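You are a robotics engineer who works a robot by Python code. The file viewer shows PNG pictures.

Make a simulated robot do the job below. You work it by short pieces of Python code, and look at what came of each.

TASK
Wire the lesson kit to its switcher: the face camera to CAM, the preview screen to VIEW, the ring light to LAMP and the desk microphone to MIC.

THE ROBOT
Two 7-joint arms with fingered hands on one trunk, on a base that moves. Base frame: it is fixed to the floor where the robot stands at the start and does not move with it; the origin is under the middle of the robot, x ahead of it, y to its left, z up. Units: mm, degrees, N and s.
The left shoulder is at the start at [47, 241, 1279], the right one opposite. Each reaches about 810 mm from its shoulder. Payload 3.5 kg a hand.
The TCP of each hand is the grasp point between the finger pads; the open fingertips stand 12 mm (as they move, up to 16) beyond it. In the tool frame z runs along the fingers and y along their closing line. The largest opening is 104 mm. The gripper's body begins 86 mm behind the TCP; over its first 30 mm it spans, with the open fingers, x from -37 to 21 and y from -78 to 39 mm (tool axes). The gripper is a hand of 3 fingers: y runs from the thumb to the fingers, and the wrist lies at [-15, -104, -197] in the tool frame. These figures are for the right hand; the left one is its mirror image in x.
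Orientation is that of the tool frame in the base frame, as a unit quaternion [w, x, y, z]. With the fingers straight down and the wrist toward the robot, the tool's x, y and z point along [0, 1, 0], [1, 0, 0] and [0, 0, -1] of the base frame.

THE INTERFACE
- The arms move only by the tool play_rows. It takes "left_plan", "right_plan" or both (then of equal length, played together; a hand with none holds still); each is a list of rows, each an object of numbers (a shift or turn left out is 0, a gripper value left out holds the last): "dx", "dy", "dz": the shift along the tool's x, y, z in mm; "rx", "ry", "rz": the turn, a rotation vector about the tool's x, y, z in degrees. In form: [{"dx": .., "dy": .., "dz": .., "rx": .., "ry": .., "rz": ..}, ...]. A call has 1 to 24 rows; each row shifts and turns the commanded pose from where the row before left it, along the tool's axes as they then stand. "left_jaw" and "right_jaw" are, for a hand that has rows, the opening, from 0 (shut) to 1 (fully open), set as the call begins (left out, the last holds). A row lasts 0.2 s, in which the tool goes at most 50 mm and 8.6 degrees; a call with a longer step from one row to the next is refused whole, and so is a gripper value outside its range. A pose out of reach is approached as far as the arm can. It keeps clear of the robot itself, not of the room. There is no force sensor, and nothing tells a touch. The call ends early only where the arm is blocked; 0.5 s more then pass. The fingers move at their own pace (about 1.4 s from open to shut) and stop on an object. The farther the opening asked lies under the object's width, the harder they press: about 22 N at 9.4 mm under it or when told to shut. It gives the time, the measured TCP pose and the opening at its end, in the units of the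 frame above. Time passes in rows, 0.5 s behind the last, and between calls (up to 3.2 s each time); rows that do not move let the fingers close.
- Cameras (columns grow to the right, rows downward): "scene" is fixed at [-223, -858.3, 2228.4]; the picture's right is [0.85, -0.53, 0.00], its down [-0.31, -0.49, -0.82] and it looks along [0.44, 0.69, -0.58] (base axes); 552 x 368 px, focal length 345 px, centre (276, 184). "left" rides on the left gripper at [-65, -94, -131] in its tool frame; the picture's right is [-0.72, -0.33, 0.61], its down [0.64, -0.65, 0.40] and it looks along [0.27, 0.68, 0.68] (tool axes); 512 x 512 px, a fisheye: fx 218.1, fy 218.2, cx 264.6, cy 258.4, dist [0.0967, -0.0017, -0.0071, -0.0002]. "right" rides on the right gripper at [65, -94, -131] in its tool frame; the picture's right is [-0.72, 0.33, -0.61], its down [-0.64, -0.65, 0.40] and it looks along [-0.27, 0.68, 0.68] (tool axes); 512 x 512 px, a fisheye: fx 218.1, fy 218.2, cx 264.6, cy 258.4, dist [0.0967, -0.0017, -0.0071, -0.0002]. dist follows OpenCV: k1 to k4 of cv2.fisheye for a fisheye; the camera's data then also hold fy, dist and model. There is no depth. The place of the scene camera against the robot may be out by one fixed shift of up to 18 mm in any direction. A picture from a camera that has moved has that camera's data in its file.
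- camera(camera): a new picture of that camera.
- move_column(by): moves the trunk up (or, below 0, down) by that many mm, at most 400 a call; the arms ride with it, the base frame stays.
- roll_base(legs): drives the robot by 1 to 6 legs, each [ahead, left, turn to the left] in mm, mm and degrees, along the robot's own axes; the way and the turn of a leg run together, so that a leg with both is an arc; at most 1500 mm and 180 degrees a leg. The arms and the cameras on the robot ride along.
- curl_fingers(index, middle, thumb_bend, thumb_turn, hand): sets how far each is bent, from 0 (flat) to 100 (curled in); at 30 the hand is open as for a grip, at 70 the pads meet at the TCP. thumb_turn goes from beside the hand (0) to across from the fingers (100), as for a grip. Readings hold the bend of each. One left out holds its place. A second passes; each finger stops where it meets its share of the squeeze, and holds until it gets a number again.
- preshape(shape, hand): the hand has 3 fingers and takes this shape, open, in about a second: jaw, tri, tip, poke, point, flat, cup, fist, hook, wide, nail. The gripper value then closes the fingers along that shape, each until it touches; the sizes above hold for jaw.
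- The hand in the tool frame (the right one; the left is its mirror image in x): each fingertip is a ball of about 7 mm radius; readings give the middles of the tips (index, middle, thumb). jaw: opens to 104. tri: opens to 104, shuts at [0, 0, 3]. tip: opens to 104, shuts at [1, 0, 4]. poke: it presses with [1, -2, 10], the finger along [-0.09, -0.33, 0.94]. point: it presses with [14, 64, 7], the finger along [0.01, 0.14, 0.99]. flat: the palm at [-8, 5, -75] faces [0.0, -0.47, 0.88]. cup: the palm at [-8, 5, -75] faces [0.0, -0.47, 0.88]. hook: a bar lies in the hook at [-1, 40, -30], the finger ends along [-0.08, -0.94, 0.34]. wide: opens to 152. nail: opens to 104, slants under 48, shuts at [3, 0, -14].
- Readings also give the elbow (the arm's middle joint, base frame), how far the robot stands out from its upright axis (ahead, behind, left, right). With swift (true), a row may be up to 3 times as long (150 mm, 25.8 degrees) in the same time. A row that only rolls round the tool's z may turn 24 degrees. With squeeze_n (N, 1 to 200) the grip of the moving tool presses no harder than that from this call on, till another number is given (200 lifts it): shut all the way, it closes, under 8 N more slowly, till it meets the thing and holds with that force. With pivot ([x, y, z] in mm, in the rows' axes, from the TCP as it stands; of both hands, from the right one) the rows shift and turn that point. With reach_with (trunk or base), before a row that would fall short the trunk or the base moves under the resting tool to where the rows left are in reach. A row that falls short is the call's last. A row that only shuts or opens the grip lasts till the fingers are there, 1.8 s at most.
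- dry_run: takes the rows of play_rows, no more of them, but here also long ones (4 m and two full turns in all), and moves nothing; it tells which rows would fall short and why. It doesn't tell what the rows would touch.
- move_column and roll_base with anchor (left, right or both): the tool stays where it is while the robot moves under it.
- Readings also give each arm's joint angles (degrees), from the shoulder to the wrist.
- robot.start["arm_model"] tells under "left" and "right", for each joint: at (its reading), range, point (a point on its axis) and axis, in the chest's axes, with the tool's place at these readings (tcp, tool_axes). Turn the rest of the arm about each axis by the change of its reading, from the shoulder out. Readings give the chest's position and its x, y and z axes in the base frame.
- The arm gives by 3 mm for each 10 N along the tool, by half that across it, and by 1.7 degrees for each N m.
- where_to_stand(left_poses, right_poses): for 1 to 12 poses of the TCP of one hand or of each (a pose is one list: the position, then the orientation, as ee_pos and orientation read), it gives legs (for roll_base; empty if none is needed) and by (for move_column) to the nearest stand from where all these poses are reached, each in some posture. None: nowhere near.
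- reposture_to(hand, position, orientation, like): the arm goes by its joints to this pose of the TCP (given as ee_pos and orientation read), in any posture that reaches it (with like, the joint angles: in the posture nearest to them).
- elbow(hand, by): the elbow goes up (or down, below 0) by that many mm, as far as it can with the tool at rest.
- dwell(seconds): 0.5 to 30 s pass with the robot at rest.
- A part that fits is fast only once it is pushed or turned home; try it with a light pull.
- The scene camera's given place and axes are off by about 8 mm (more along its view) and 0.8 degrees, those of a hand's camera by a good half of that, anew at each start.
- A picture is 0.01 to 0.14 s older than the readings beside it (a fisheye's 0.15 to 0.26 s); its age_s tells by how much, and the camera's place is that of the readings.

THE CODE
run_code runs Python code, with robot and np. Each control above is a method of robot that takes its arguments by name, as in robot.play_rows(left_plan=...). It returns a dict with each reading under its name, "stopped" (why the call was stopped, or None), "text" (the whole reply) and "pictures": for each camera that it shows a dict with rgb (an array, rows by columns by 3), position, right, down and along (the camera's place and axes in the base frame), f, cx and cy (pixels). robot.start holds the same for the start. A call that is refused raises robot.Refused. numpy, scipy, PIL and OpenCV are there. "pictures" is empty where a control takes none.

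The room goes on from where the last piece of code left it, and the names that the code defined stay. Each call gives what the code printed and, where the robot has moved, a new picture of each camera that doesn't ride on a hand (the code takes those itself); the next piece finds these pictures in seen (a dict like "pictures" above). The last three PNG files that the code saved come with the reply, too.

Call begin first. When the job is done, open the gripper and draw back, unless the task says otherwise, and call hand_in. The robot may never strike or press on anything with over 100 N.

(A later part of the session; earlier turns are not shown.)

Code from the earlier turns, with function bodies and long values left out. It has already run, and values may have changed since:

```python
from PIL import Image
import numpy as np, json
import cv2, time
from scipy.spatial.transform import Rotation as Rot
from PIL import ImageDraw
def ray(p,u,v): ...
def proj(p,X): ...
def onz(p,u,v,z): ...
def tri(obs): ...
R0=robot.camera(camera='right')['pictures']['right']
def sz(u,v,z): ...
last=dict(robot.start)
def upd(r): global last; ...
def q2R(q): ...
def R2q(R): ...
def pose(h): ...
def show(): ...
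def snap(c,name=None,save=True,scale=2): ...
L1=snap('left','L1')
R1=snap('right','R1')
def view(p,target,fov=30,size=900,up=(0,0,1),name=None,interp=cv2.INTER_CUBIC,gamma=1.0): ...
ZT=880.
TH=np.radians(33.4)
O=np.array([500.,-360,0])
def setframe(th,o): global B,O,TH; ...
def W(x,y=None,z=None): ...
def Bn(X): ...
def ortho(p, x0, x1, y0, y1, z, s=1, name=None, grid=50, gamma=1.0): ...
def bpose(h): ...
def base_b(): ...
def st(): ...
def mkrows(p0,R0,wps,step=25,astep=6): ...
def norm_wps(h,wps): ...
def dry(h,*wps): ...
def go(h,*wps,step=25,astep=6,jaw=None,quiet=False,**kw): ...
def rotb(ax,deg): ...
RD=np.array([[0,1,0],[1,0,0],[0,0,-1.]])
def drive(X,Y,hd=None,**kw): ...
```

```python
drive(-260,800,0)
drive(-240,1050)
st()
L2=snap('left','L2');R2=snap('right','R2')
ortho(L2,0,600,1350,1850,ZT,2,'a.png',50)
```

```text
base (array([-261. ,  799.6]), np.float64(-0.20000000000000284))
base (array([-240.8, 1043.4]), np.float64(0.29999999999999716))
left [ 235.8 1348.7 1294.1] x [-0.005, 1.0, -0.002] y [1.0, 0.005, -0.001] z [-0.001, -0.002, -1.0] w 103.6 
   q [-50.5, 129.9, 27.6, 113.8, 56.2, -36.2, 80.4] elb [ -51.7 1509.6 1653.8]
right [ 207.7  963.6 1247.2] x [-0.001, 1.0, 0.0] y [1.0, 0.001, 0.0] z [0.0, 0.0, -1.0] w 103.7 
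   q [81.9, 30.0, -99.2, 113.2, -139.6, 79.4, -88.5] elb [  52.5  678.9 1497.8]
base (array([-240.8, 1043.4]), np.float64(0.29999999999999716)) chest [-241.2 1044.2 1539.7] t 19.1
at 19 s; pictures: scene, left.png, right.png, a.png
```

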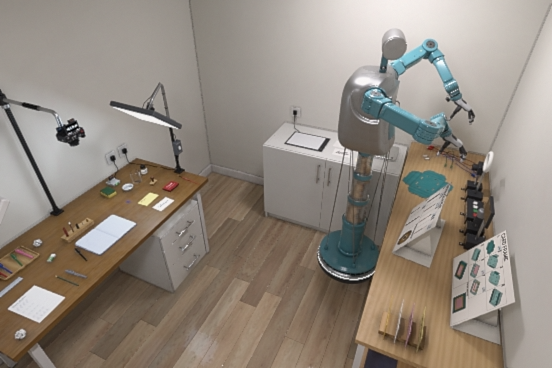

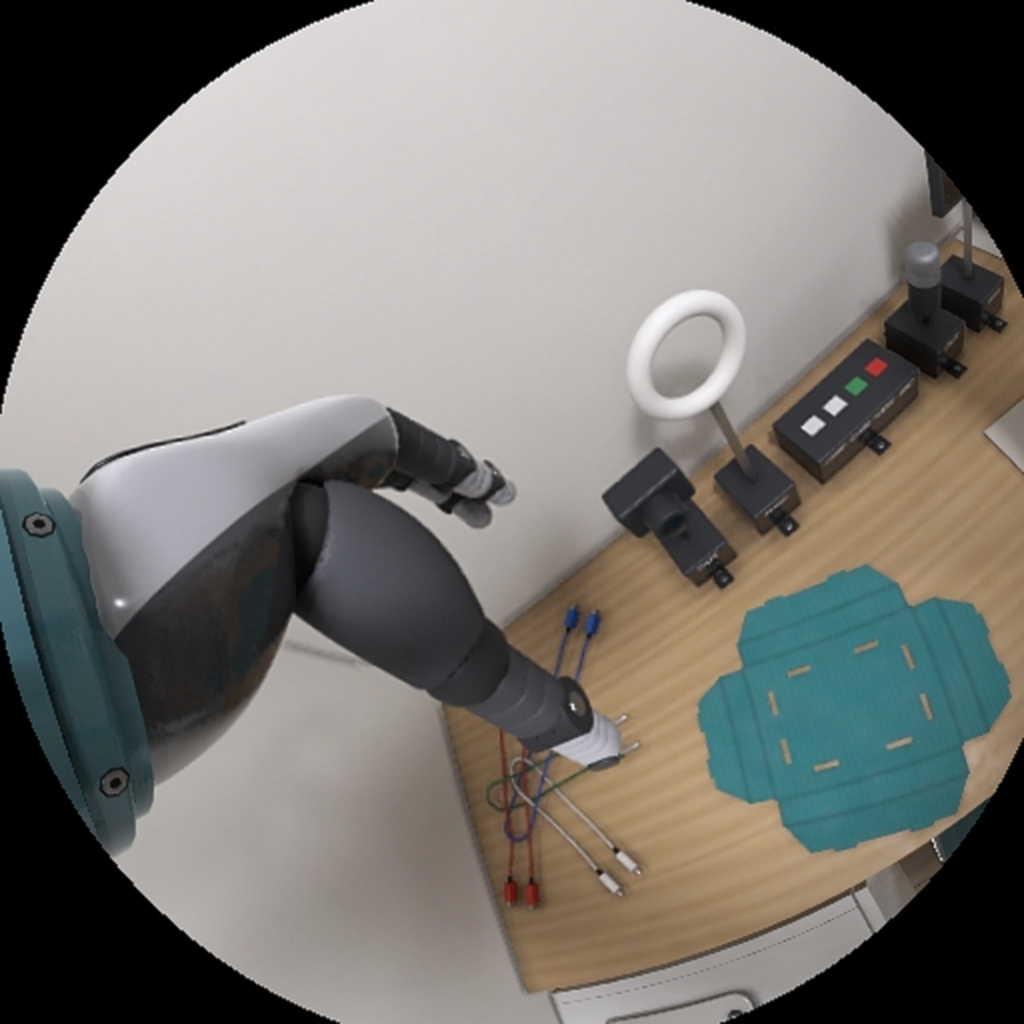

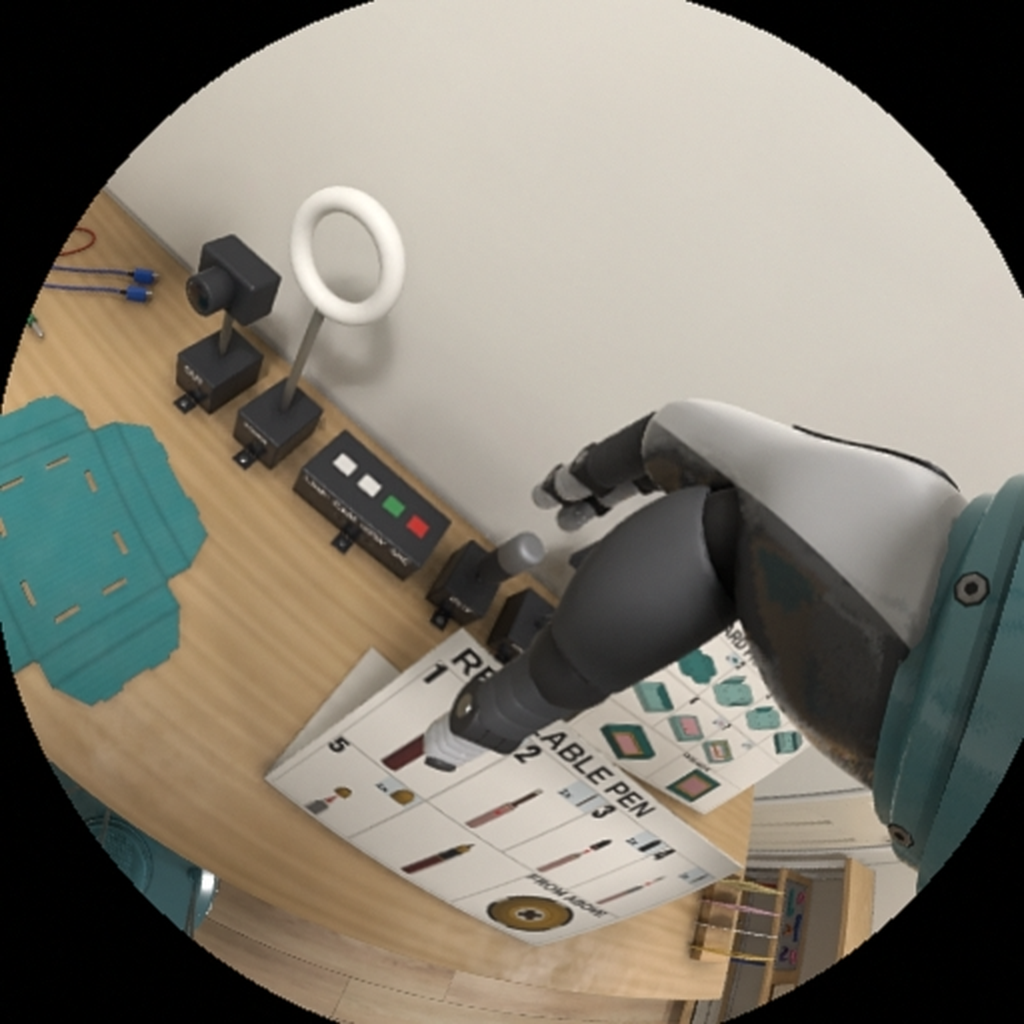

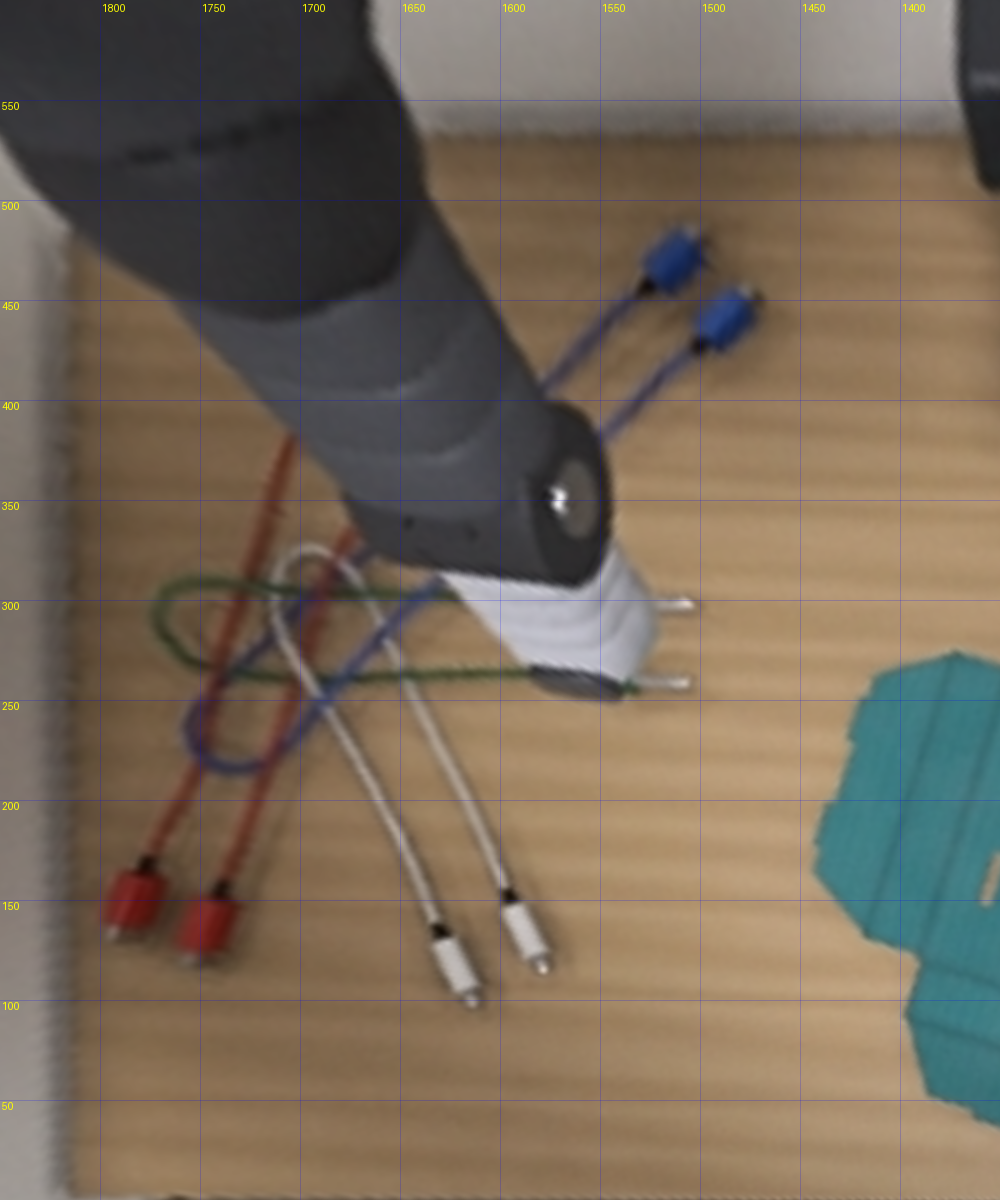

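```python
AM=robot.start['arm_model']
def chest():
    return Bn(last['chest position']), B.T@np.array(last['chest axes']).T
def fk(h,q,ch=None):
    m=AM[h]; c,C=ch if ch is not None else chest()
    R=np.eye(3);t=np.zeros(3);pts=[];axs=[]
    for i in range(7):
        a=np.array(m['axis'][i]);a=a/np.linalg.norm(a);p=np.array(m['point'][i])
        pts.append(R@p+t);axs.append(R@a)
        Ri=Rot.from_rotvec(a*np.radians(q[i]-m['at'][i])).as_matrix()
        t=R@(p-Ri@p)+t;R=R@Ri
    P=R@np.array(m['tcp'])+t; T=R@np.array(m['tool_axes']).T
    return C@P+c, C@T, np.array(pts)@C.T+c, np.array(axs)@C.T
for h in ['left','right']:
    P,T,pts,axs=fk(h,last[h+'_joint angles']); print(P,bpose(h)[0],np.round(T,2).tolist());print(pts)
    print('in tool',(pts-P)@T)
def ik(h,p,R,q0,ch=None,it=60):
    q=np.array(q0,float);lo,hi=np.array(AM[h]['range']).T
    for k in range(it):
        P,T,pts,axs=fk(h,q,ch)
        e=np.r_[(p-P)/200,Rot.from_matrix(R@T.T).as_rotvec()]
        if np.linalg.norm(e)<1e-3: return q,True
        J=np.r_[np.cross(axs,P-pts).T/200,axs.T]
        dq=J.T@np.linalg.solve(J@J.T+0.002*np.eye(6),e)
        s=np.abs(dq).max(); dq*=min(1,0.4/s)
        q=np.clip(q+np.degrees(dq),lo+2,hi-2)
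    return q,False
def iks(h,p,R,n=40,ch=None,seed=0):
    rng=np.random.default_rng(seed);lo,hi=np.array(AM[h]['range']).T;out=[]
    for i in range(n):
        q,ok=ik(h,np.array(p,float),R,lo+(hi-lo)*rng.uniform(.1,.9,7),ch)
        if ok: out.append((np.min(np.minimum(q-lo,hi-q)),q,fk(h,q,ch)[2][3]))
    out.sort(key=lambda a:-a[0]); return out
```

```text
[ 236.2 1349.1 1294.5] [ 235.8 1348.7 1294.1] [[-0.0, 1.0, 0.0], [1.0, 0.0, 0.0], [0.0, 0.0, -1.0]]
[[-221.8 1217.7 1539.8]
 [-222.  1284.7 1539.8]
 [-177.3 1354.3 1576.7]
 [ -48.9 1508.1 1649.4]
 [  24.2 1473.2 1602.6]
 [ 131.6 1363.6 1491.7]
 [ 164.7 1363.7 1447.8]]
in tool [[-129.2 -458.3 -245.5]
 [ -62.2 -458.3 -245.5]
 [   7.2 -413.3 -282.3]
 [ 160.5 -284.3 -354.8]
 [ 125.3 -211.3 -308. ]
 [  15.1 -104.4 -197.2]
 [  15.1  -71.4 -153.2]]
[ 208.5  964.3 1247.4] [ 207.7  963.6 1247.2] [[-0.0, 1.0, 0.0], [1.0, 0.0, 0.0], [0.0, 0.0, -1.0]]
[[-220.7  870.7 1539.5]
 [-220.5  803.7 1539.4]
 [-142.8  758.7 1528.2]
 [  51.7  678.3 1495.2]
 [  87.4  762.5 1475. ]
 [ 103.9  948.6 1444.5]
 [ 137.1  948.7 1400.7]]
in tool [[ -91.7 -429.1 -292.7]
 [-158.7 -429.2 -292.7]
 [-204.  -351.6 -281.5]
 [-285.1 -157.4 -248.4]
 [-201.  -121.4 -228.1]
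 [ -15.  -104.4 -197.3]
 [ -15.1  -71.3 -153.4]]
at 19 s; pictures: none, as the robot has not moved
```

```python
r=upd(robot.move_column(by=-180,anchor='both')); st()
dry('left',([235,1500,1150],RD),([300,1560,1000],RD))
for h,p,R in [('left',[300,1560,1000],RD),('left',[140,1760,900],RD),('left',[350,1050,905],rotb('z',-90)@RD),('left',[350,760,905],rotb('z',-90)@RD),('right',[350,760,905],rotb('z',90)@RD),('right',[350,1050,905],rotb('z',90)@RD)]:
    print(h,p)
    for m,q,e in iks(h,p,R,20)[:4]: print('  ',round(m),q,e)
```

```text
left [ 236.  1349.9 1295.1] x [-0.005, 1.0, -0.002] y [1.0, 0.005, 0.001] z [0.001, -0.002, -1.0] w 103.6 
   q [-21.6, 130.0, 29.9, 111.5, 96.2, -49.8, 49.4] elb [-103.1 1507.4 1536.1]
right [ 208.7  964.1 1248.4] x [-0.001, 1.0, 0.0] y [1.0, 0.001, 0.0] z [0.0, 0.0, -1.0] w 103.7 
   q [102.0, 30.9, -83.9, 116.6, -114.3, 93.0, -96.2] elb [  59.7  675.4 1408.9]
base (array([-240.8, 1043.6]), np.float64(0.29999999999999716)) chest [-230.1 1046.1 1359.6] t 22.3
left hand would fall short: row 4 (row 4: joint 1 at its end (1 is at the shoulder); short by 29.0 mm and 0.0 degrees; another posture of the arm reaches the last pose; with reach_with the robot looks for a place from which the rows are in reach)
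left fingertips at the last pose, as now bent (base frame): [[2012.0, 162.0, 996.0], [2026.0, 170.0, 995.0], [1954.0, 264.0, 997.0]]
left [300, 1560, 1000]
   59 [ 69.2  63.6 -87.8  63.3  89.6 -32.   -0.8] [ -64.  1544.4 1297.4]
   53 [ 33.5  42.3  -5.   63.3  48.3 -62.  -16.3] [ -70.  1488.1 1181.7]
   50 [ 33.3  38.9   0.9  63.4  43.9 -64.7 -19.1] [ -65.6 1476.8 1173. ]
   45 [  77.8   63.2 -102.1   63.3   96.4  -27.8   -1.2] [ -57.3 1543.8 1313.1]
left [140, 1760, 900]
left [350, 1050, 905]
left [350, 760, 905]
right [350, 760, 905]
right [350, 1050, 905]
at 22 s; pictures: scene
```

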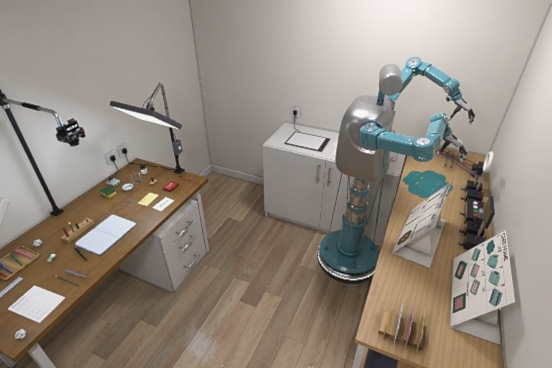

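```python
def repost(h,p,R,like=None):
    a=dict(hand=h,position=[float(v) for v in W(p)],orientation=R2q(B@R))
    if like is not None: a['like']=[float(v) for v in like]
    r=upd(robot.reposture_to(**a)); pp,RR=bpose(h); print(h,'at',pp,'q',last[h+'_joint angles'],'elb',Bn(last[h+'_elbow'])); return r
s=iks('left',[200,1450,1200],RD,30)
for m,q,e in s[:8]: print('  ',round(m),q,e)
```

```text
28 [-12.6 109.1  10.1 116.   81.2 -46.2  39.9] [-158.  1570.2 1451.6]
   28 [-20.2 102.1  22.5 116.   78.  -53.8  38.1] [-159.1 1579.5 1417.1]
   28 [ 33.1  73.7 -13.9 116.   66.4 -79.8  29.1] [-141.  1574.5 1295. ]
   26 [  83.6   84.5  -73.4  116.  -107.2   66.2 -145.6] [-154.7 1584.4 1358.6]
   19 [  30.7   69.9   -8.9  116.  -115.7   83.6 -152.6] [-135.4 1568.6 1277.6]
   14 [  29.5   51.2    5.5  116.    52.7 -100.8   16.9] [-100.2 1523.6 1205.9]
   13 [  28.8   57.9    1.3  116.  -122.8   94.8 -158.9] [-114.2 1542.7 1228.9]
   12 [  30.    48.2    7.2  116.    50.5 -103.3   14.8] [ -93.6 1514.1 1196.7]
at 22 s; pictures: none, as the robot has not moved
```

```python
repost('left',[200,1450,1200],RD,[45,70,-35,116,75,-75,25])
go('left',([200,1480,1080],RD),([270,1560,990],RD))
L3=snap('left','L3')
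ortho(L3,50,550,1400,1850,ZT+5,2.4,'a.png',50)
```

```text
left at [ 200.1 1449.9 1198.6] q [44.9, 80.8, -30.2, 116.4, 70.1, -72.7, 32.1] elb [-150.3 1579.9 1328.9]
left at [ 268.7 1562.2  989.4] err [-1.3  2.2 -0.6] 0.36 w 103.6 q [35.7, 63.6, -39.9, 72.2, 70.7, -43.7, -0.6]
at 28 s; pictures: scene, left.png, a.png
```

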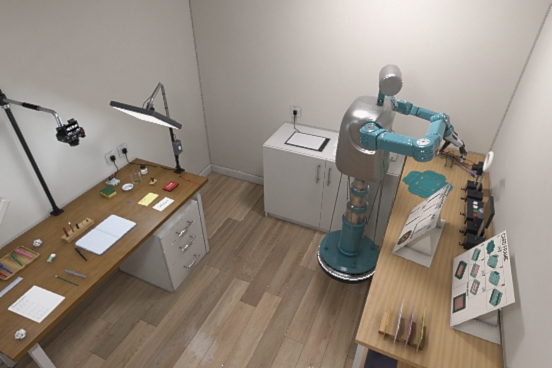

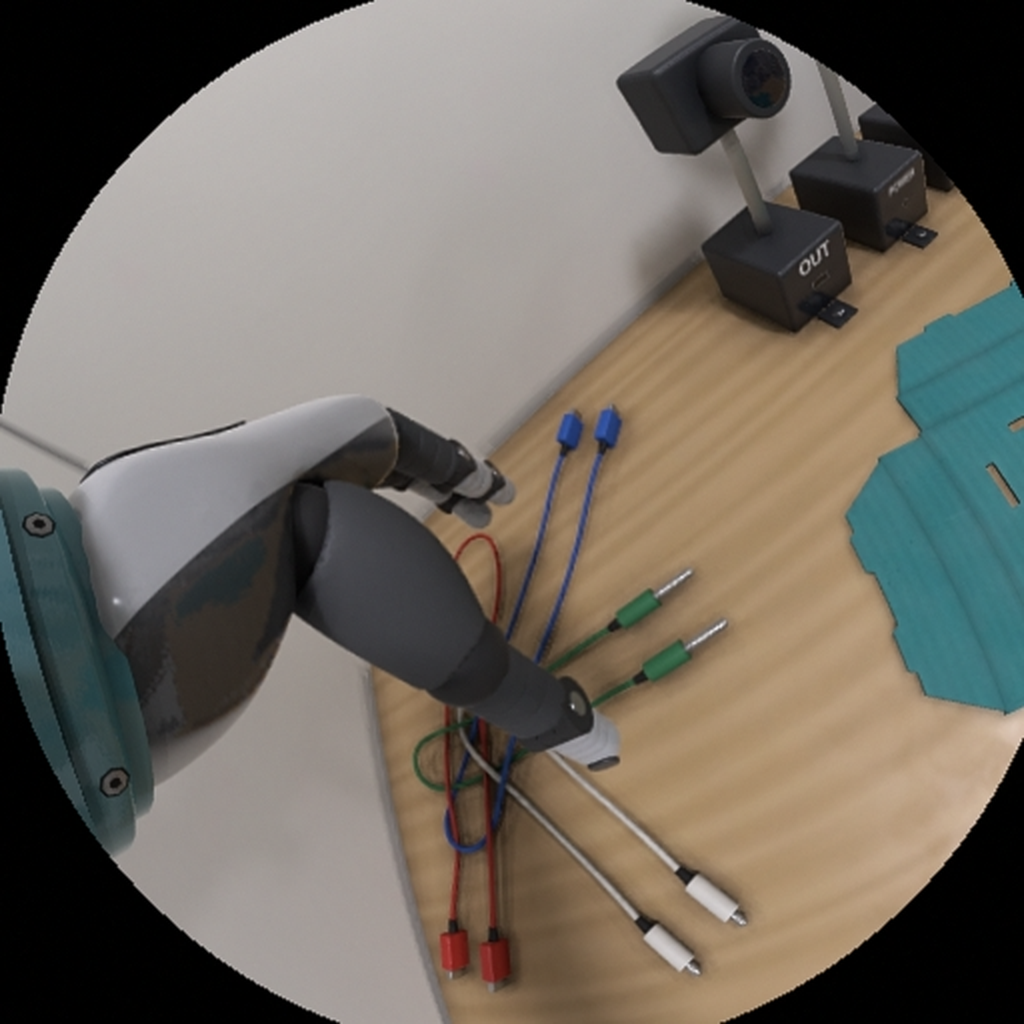

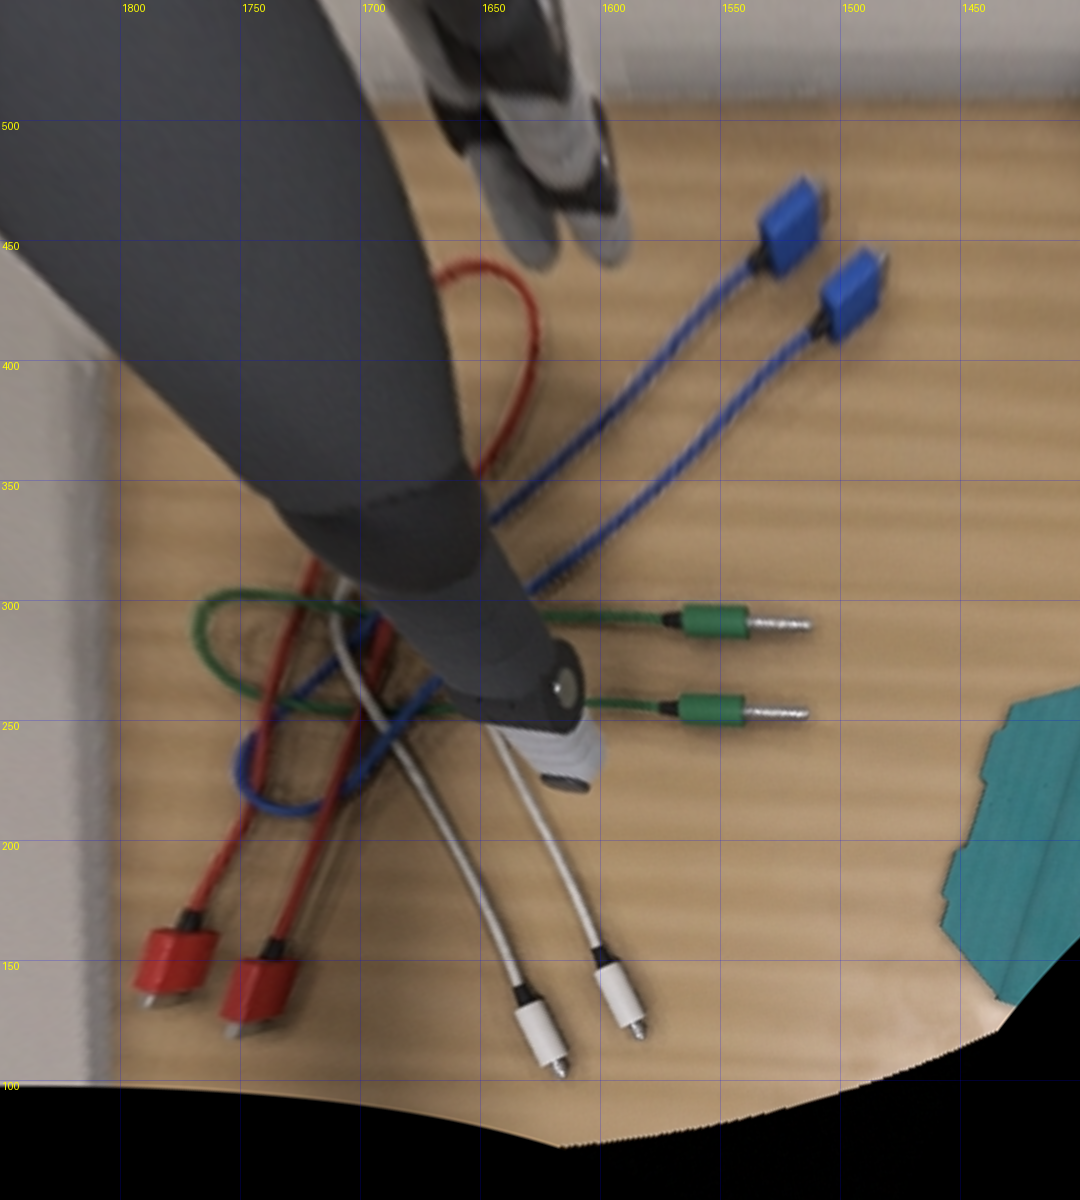

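```python
def trib(obs):
    X,e=tri(obs); return Bn(X),e
for n,a,b in [('white1',(640,874),(744,921)),('white2',(621,894),(698,972)),('green1',(626,717),(691,571)),('green2',(638,745),(726,622)),('red',(532,907),(493,989)),('blue',(593,624),(608,429))]:
    print(n,trib([(L2,a[0]/2,a[1]/2),(L3,b[0]/2,b[1]/2)]))
go('left',([330,1440,960],RD))
L4=snap('left','L4')
view(L4,W(440,1505,880),30,900,name='a.png')
view(L4,W(385,1300,905),30,900,name='b.png',gamma=0.6)
```

```text
white1 (array([ 109. , 1597.6,  842.6]), [0.9, 0.9])
white2 (array([  94.6, 1627.9,  857.1]), [1.7, 1.7])
green1 (array([ 303.4, 1514.7,  853.6]), [0.5, 0.5])
green2 (array([ 261.2, 1515.9,  855.5]), [0.3, 0.3])
red (array([ 119. , 1749.8,  885.4]), [1.0, 1.0])
blue (array([ 449.7, 1495. ,  859.4]), [1.6, 1.6])
left at [ 328.4 1434.6  960.5] err [-1.6 -5.4  0.5] 0.27 w 103.6 q [42.6, 46.2, -44.6, 71.4, 47.6, -48.6, 17.6]
at 29 s; pictures: scene, left.png, a.png, b.png
```

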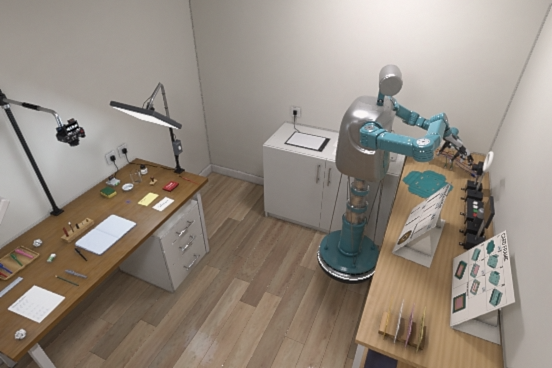

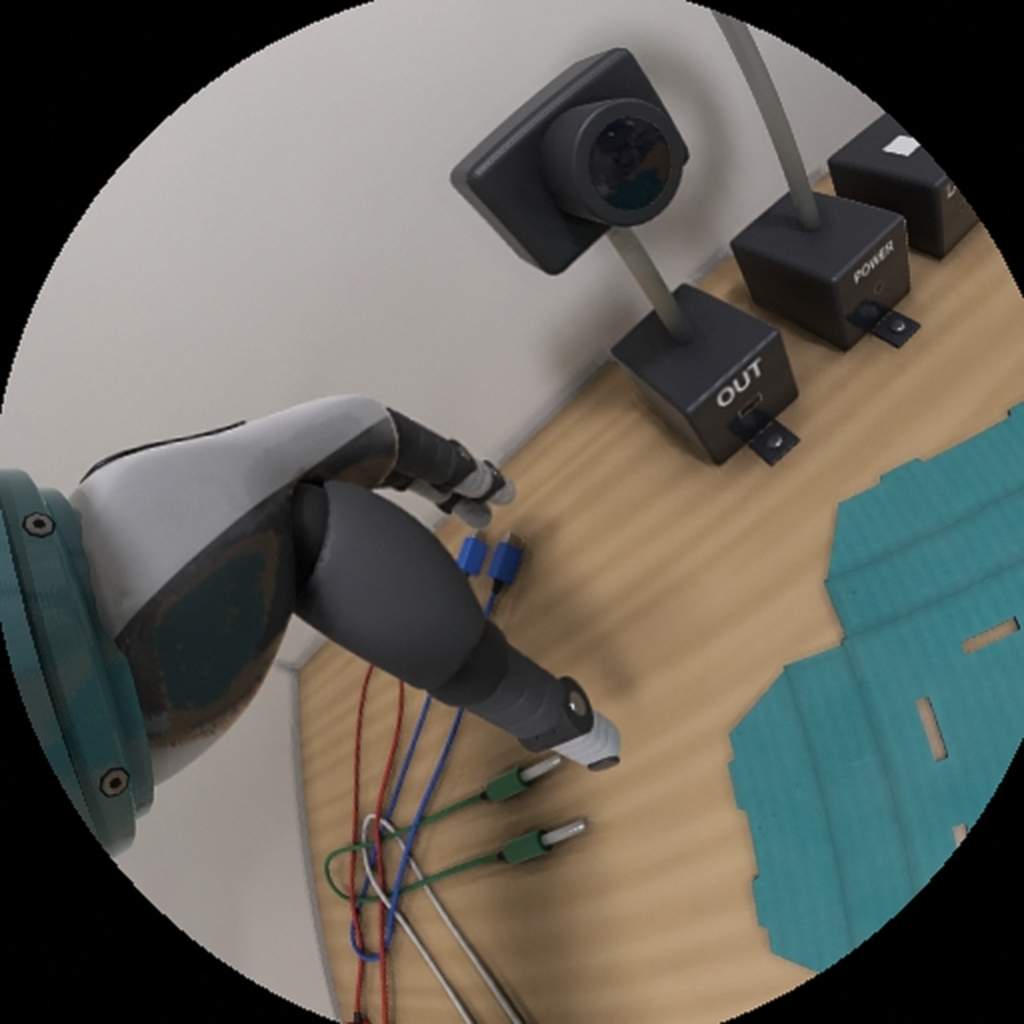

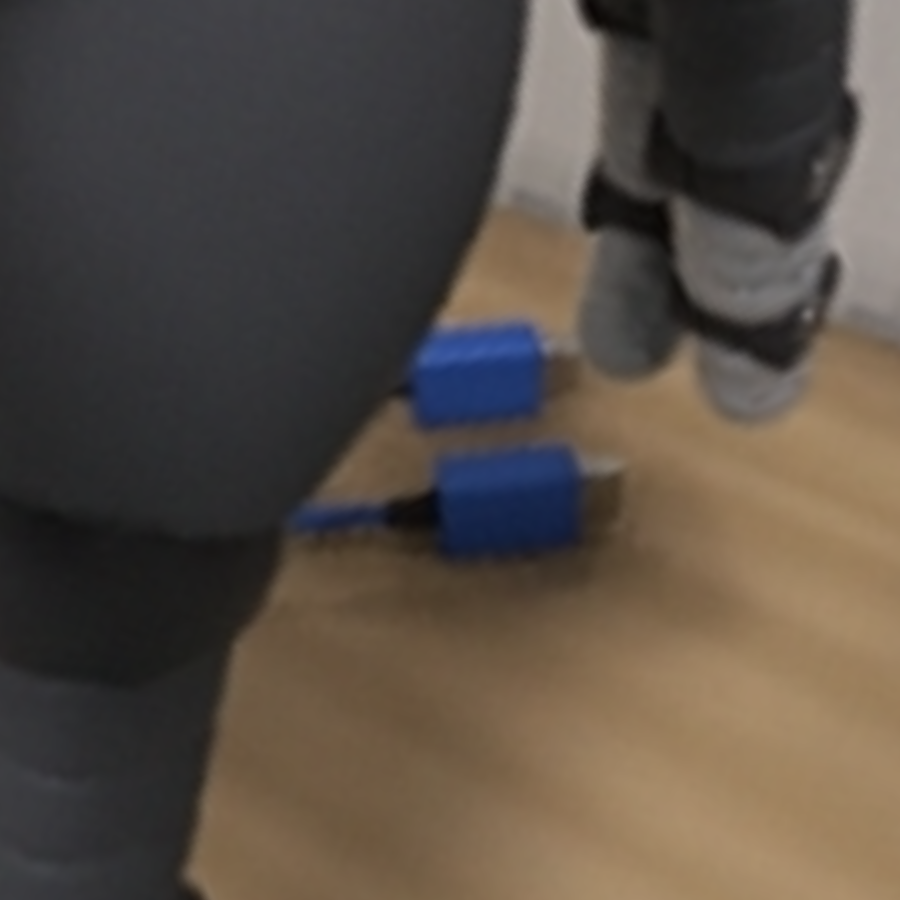

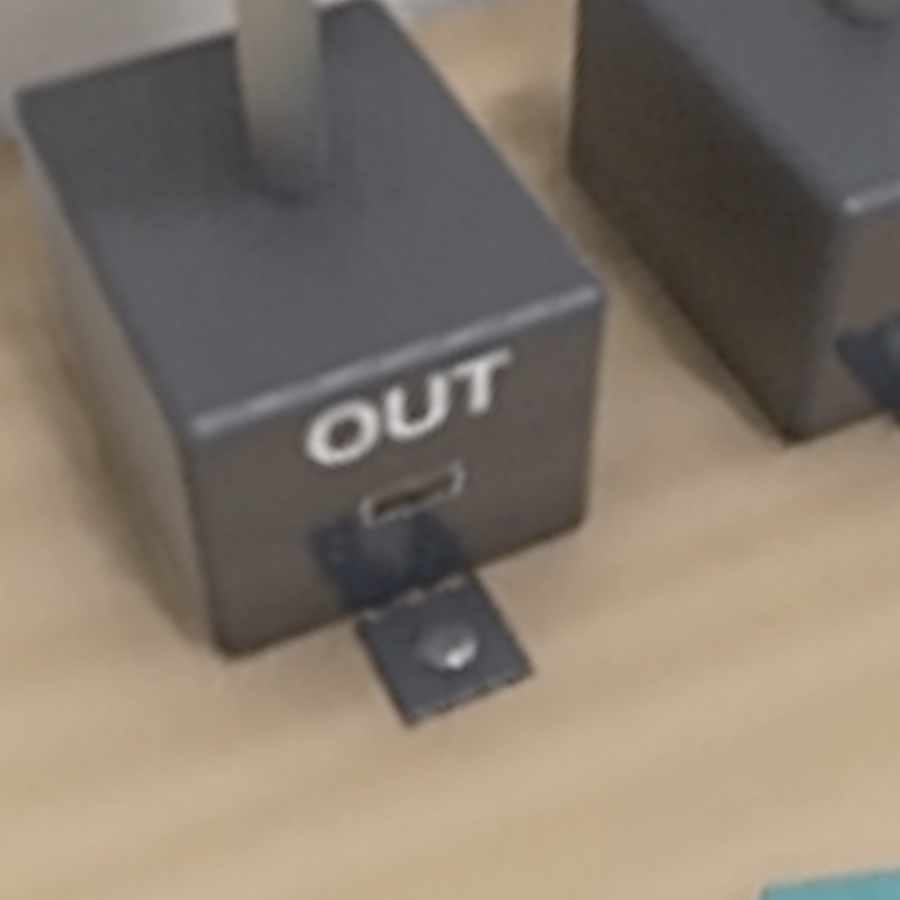

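```python
CAL={'left':[],'right':[]}
def shot(h,save=False,dw=0.6,keep=True):
    if dw: upd(robot.dwell(seconds=dw))
    q=snap(h,save=save)
    q['base']=list(last['robot x, y, heading'])
    if keep: CAL[h].append(q)
    return q
a=shot('left'); print(bpose('left')[0],bpose('right')[0])
go('left',([380,1500,950],rotb('z',-20)@rotb('y',-15)@RD)); b=shot('left'); print(bpose('left')[0])
go('left',([300,1600,960],rotb('z',30)@RD)); c=shot('left',True); print(bpose('left')[0])
go('left',([200,1650,950],rotb('z',60)@RD)); d=shot('left'); print(bpose('left')[0])
view(b,W(450,1505,865),30,900,name='a.png')
view(d,W(125,1765,865),30,900,name='b.png')
```

```text
[ 328.3 1435.1  960.6] [ 208.4  964.6 1246.8]
left at [ 379.7 1496.3  952.6] err [-0.3 -3.7  2.6] 1.17 w 103.6 q [57.7, 31.2, -29.7, 12.9, 99.6, -43.1, -77.6]
[ 379.8 1496.3  952.4]
left at [ 300.4 1603.5  960.6] err [0.4 3.5 0.6] 0.37 w 103.6 q [43.8, 53.5, -45.0, 57.6, 45.4, -46.3, 35.4]
[ 300.5 1603.6  960.6]
left at [ 199.8 1648.5  950.5] err [-0.2 -1.5  0.5] 0.23 w 103.6 q [26.7, 64.9, -39.3, 76.5, 31.8, -60.6, 78.3]
[ 200.1 1648.5  950.1]
at 37 s; pictures: scene, left.png, a.png, b.png
```

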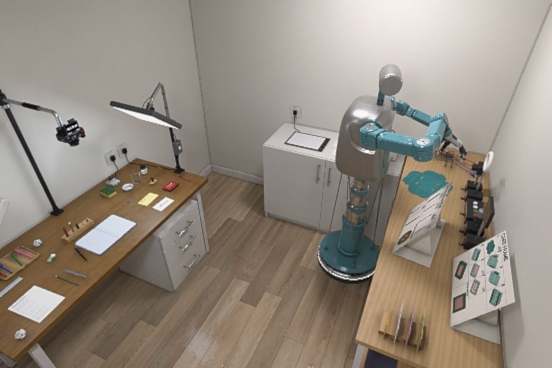

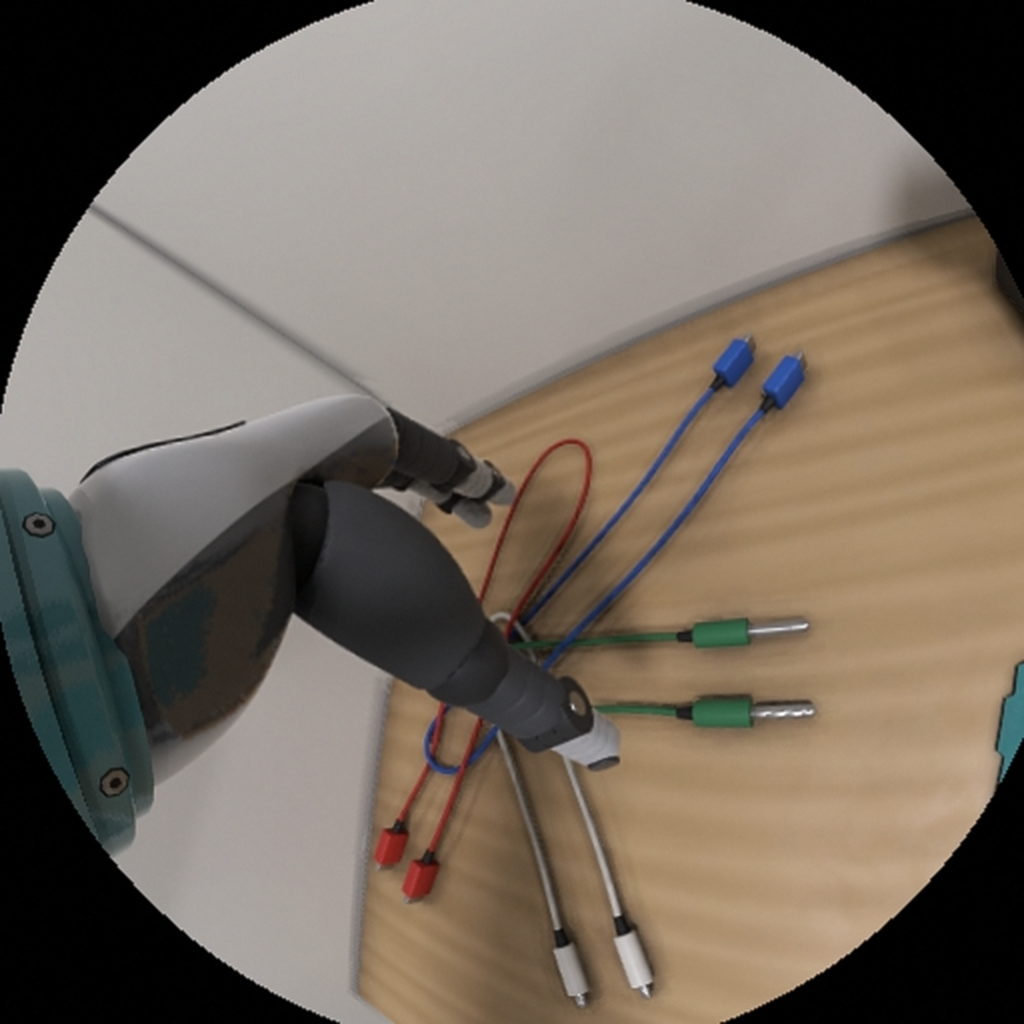

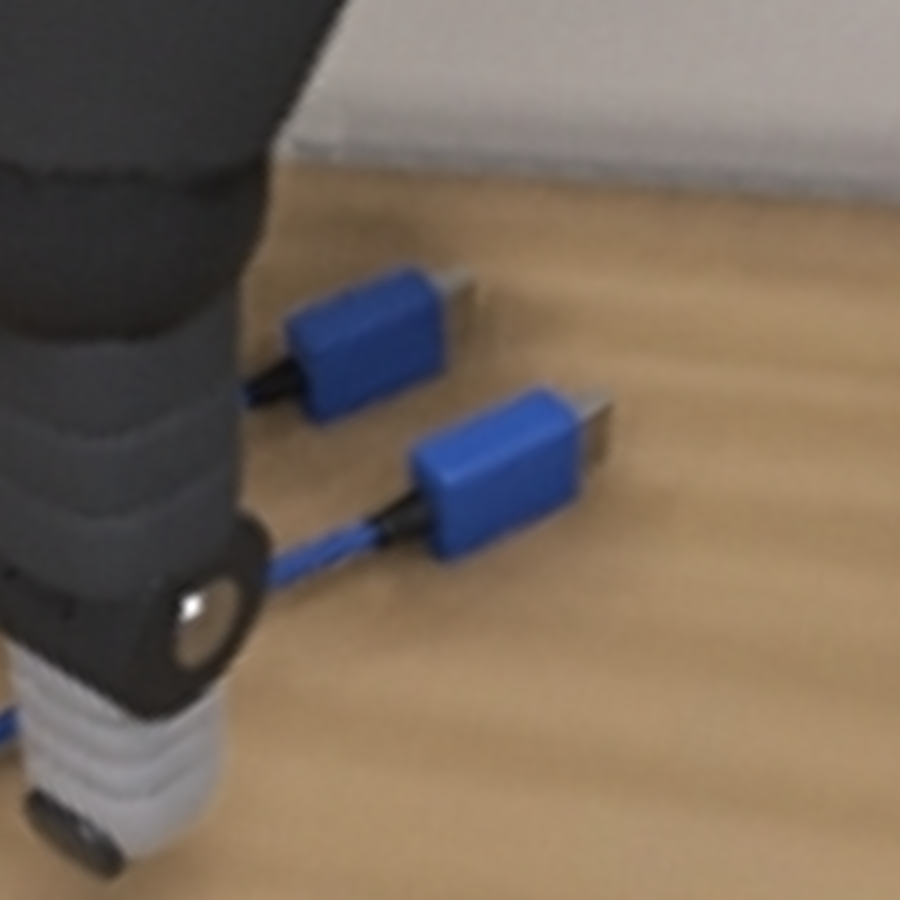

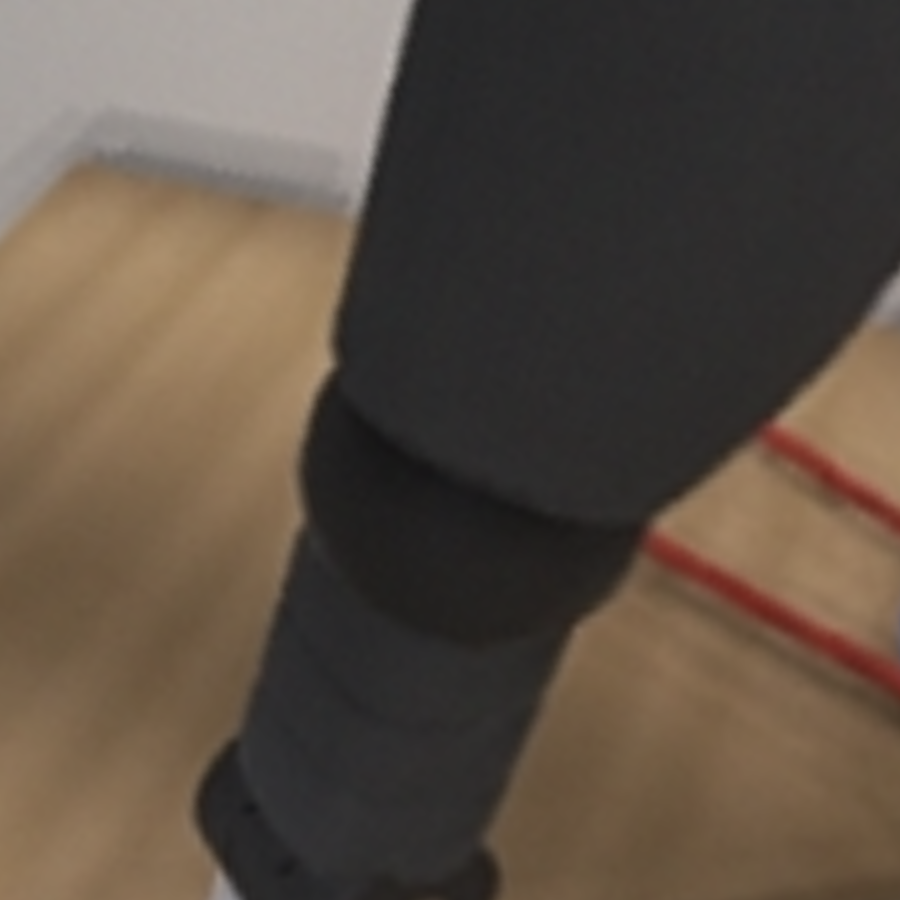

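```python
def rows1(h,*rs,**kw):
    r=upd(robot.play_rows(**{h+'_plan':list(rs)},**kw)); return r
p0=bpose('left')[0];print(p0)
rows1('left',{}); print(bpose('left')[0])
rows1('left',{},{},{},{}); print(bpose('left')[0])
for d in [[0,0,10],[0,0,-10],[0,-30,0],[0,30,0],[0,-1,0],[0,-1,0],[0,1,0],[0,1,0]]:
    R=bpose('left')[1]; v=R.T@np.array(d,float); rows1('left',dict(dx=v[0],dy=v[1],dz=v[2])); a=bpose('left')[0]; upd(robot.dwell(seconds=0.5)); print(d,a-p0,bpose('left')[0]-p0)
go('left',([170,1680,960],rotb('z',100)@RD)); e=shot('left',True); print(bpose('left')[0])
view(e,W(125,1765,865),30,900,name='b.png')
```

```text
[ 200.1 1648.5  950.1]
[ 200.2 1648.5  950.2]
[ 200.2 1648.5  950.1]
[0, 0, 10] [-0.8  0.5  9.1] [-0.6  0.6  9.3]
[0, 0, -10] [0.4 1.4 0.4] [0.3 1.2 0.5]
[0, -30, 0] [  0.  -29.1  -2.2] [ -0.1 -29.1  -1.9]
[0, 30, 0] [-0.7  0.9  0.5] [-0.9  0.6  0.7]
[0, -1, 0] [ 0.1 -2.1  1. ] [ 0.2 -2.   1. ]
[0, -1, 0] [ 0.2 -2.   1. ] [ 1.2 -2.2  0.8]
[0, 1, 0] [-0.8 -1.5 -0.1] [-1.  -1.5 -0.3]
[0, 1, 0] [-0.4  0.9 -0.6] [-0.2  0.7 -0.6]
left at [ 170.5 1679.7  958.9] err [ 0.5 -0.3 -1.1] 0.53 w 103.6 q [34.5, 57.4, -36.1, 65.4, 28.4, -85.4, 101.3]
[ 170.4 1679.3  958.7]
at 48 s; pictures: scene, left.png, b.png
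```

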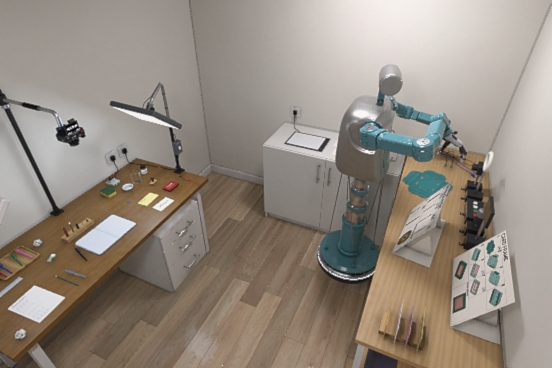

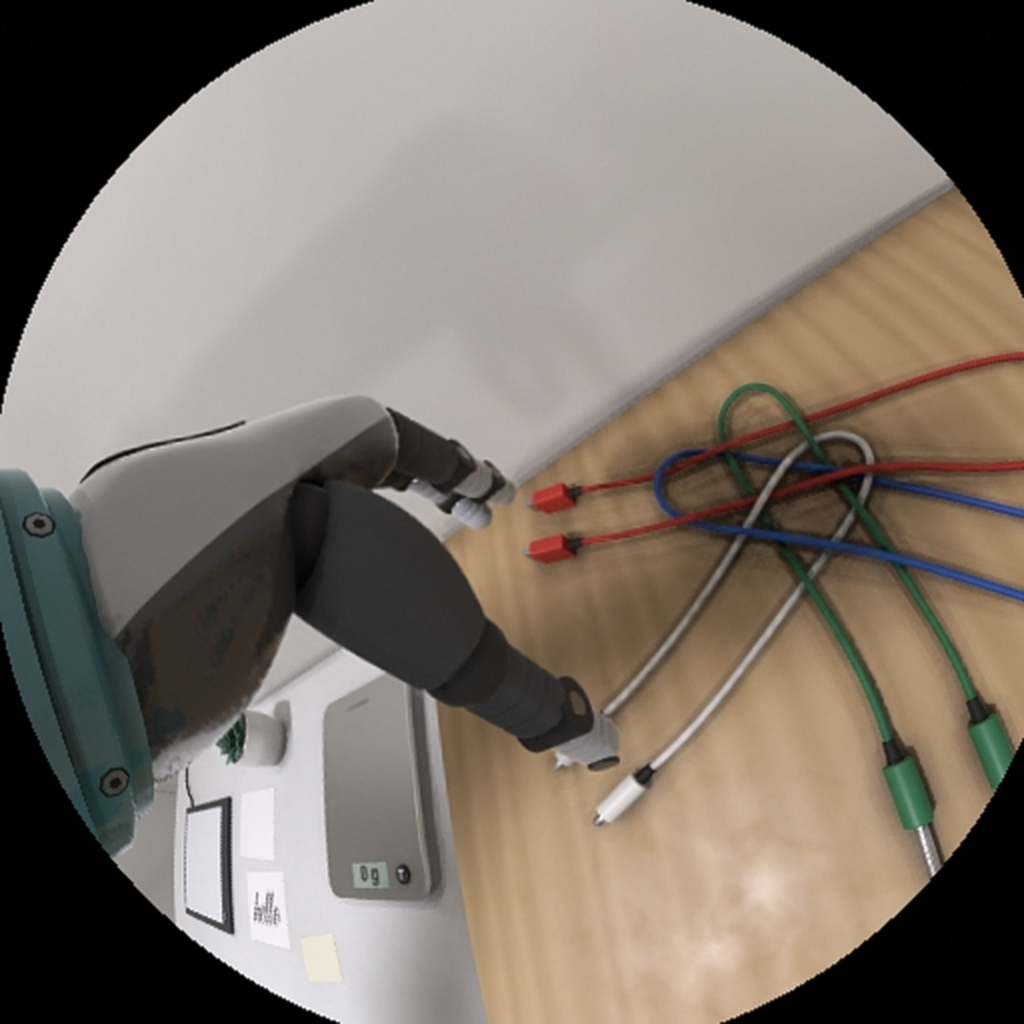

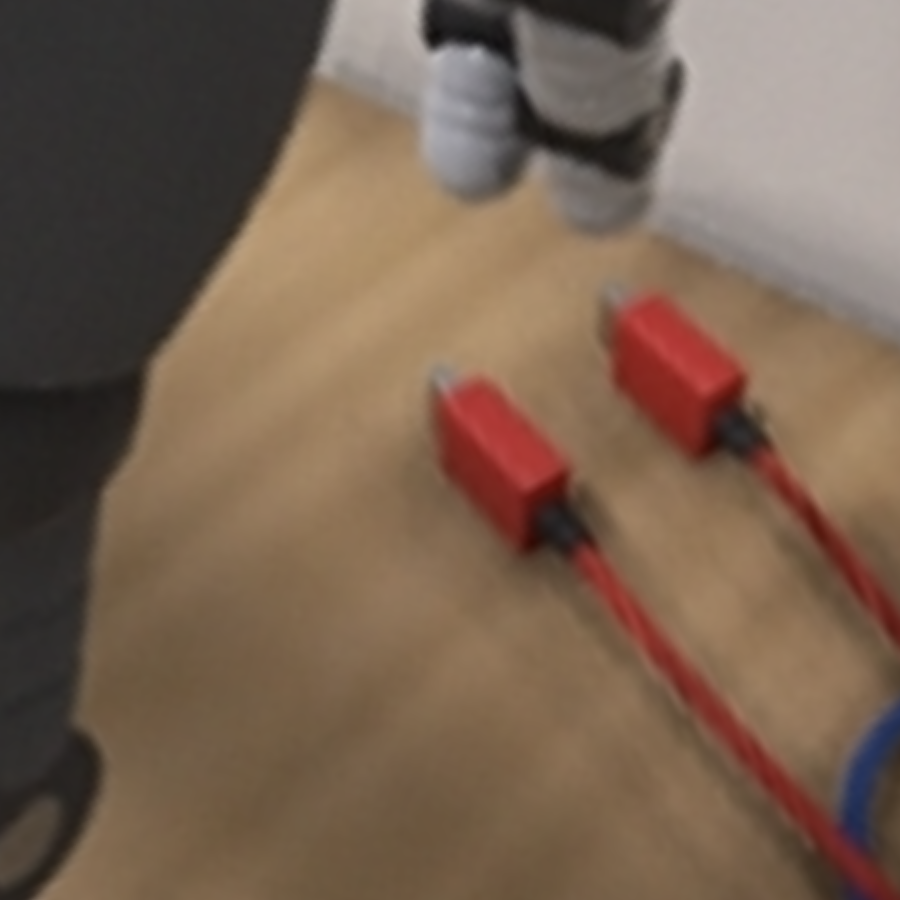

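```python
CMD={}
def sync(h=None):
    for k in ([h] if h else ['left','right']): CMD[k]=bpose(k)
sync()
def norm_wps(h,wps):
    p0,R0=CMD[h]; out=[];R=R0
    for w in wps:
        if isinstance(w,tuple) and len(w)==2: p,R=np.array(w[0],float),w[1]
        else: p=np.array(w,float)
        out.append((p,R))
    return p0,R0,out
def go(h,*wps,step=25,astep=6,jaw=None,quiet=False,**kw):
    p0,R0,w=norm_wps(h,wps); rows=mkrows(p0,R0,w,step,astep); ok=True
    for i in range(0,len(rows),24):
        a={h+'_plan':rows[i:i+24],**kw}
        if jaw is not None and i==0: a[h+'_jaw']=jaw
        r=upd(robot.play_rows(**a))
        if r.get('stopped') or 'short' in r['text']:
            ok=False; print(r['text'].split('chest axes')[-1]); break
    p,R=bpose(h); e=p-w[-1][0]; ea=np.degrees(Rot.from_matrix(R@w[-1][1].T).as_rotvec())
    if ok: CMD[h]=w[-1]
    else: sync(h)
    if not quiet or not ok or np.linalg.norm(e)>3: print(h,'at',p,'err',e,ea,'w',last[h+'_width'],'q',last[h+'_joint angles'])
    if not ok and not kw.get('_soft'): raise RuntimeError('move fell short')
    return r
_repost=repost
def repost(h,p,R,like=None):
    r=_repost(h,p,R,like); CMD[h]=(np.array(p,float),R); return r
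_drive=drive
def drive(*a,**k):
    r=_drive(*a,**k); sync(); return r
def column(by,**k):
    r=upd(robot.move_column(by=by,**k)); sync(); return r
RL=rotb('z',-90)@RD; RR=rotb('z',90)@RD
go('left',([170,1600,1000],rotb('z',30)@RD)); shot('left')
go('left',([150,1480,1000],rotb('z',-30)@RD)); shot('left')
go('left',([80,1400,1000],rotb('z',-90)@RD)); a=shot('left',True)
view(a,W(-100,1044,950),70,900,name='a.png')
```

```text
left at [ 171.  1601.   999.3] err [ 1.   1.  -0.7] [ 0.3 -0.4  0.1] w 103.6 q [15.9, 85.3, -40.5, 98.0, 42.7, -41.6, 66.2]
left at [ 150.2 1481.  1002. ] err [0.2 1.  2. ] [ 0.1 -0.6 -0.3] w 103.6 q [15.8, 86.3, -41.3, 101.9, 97.8, -28.5, -27.5]
left at [  80.1 1398.9  999.2] err [ 0.1 -1.1 -0.8] [ 0.3 -0.3  0.3] w 103.6 q [22.3, 77.1, -41.6, 102.7, 111.3, -63.0, -82.9]
at 58 s; pictures: scene, left.png, a.png
```

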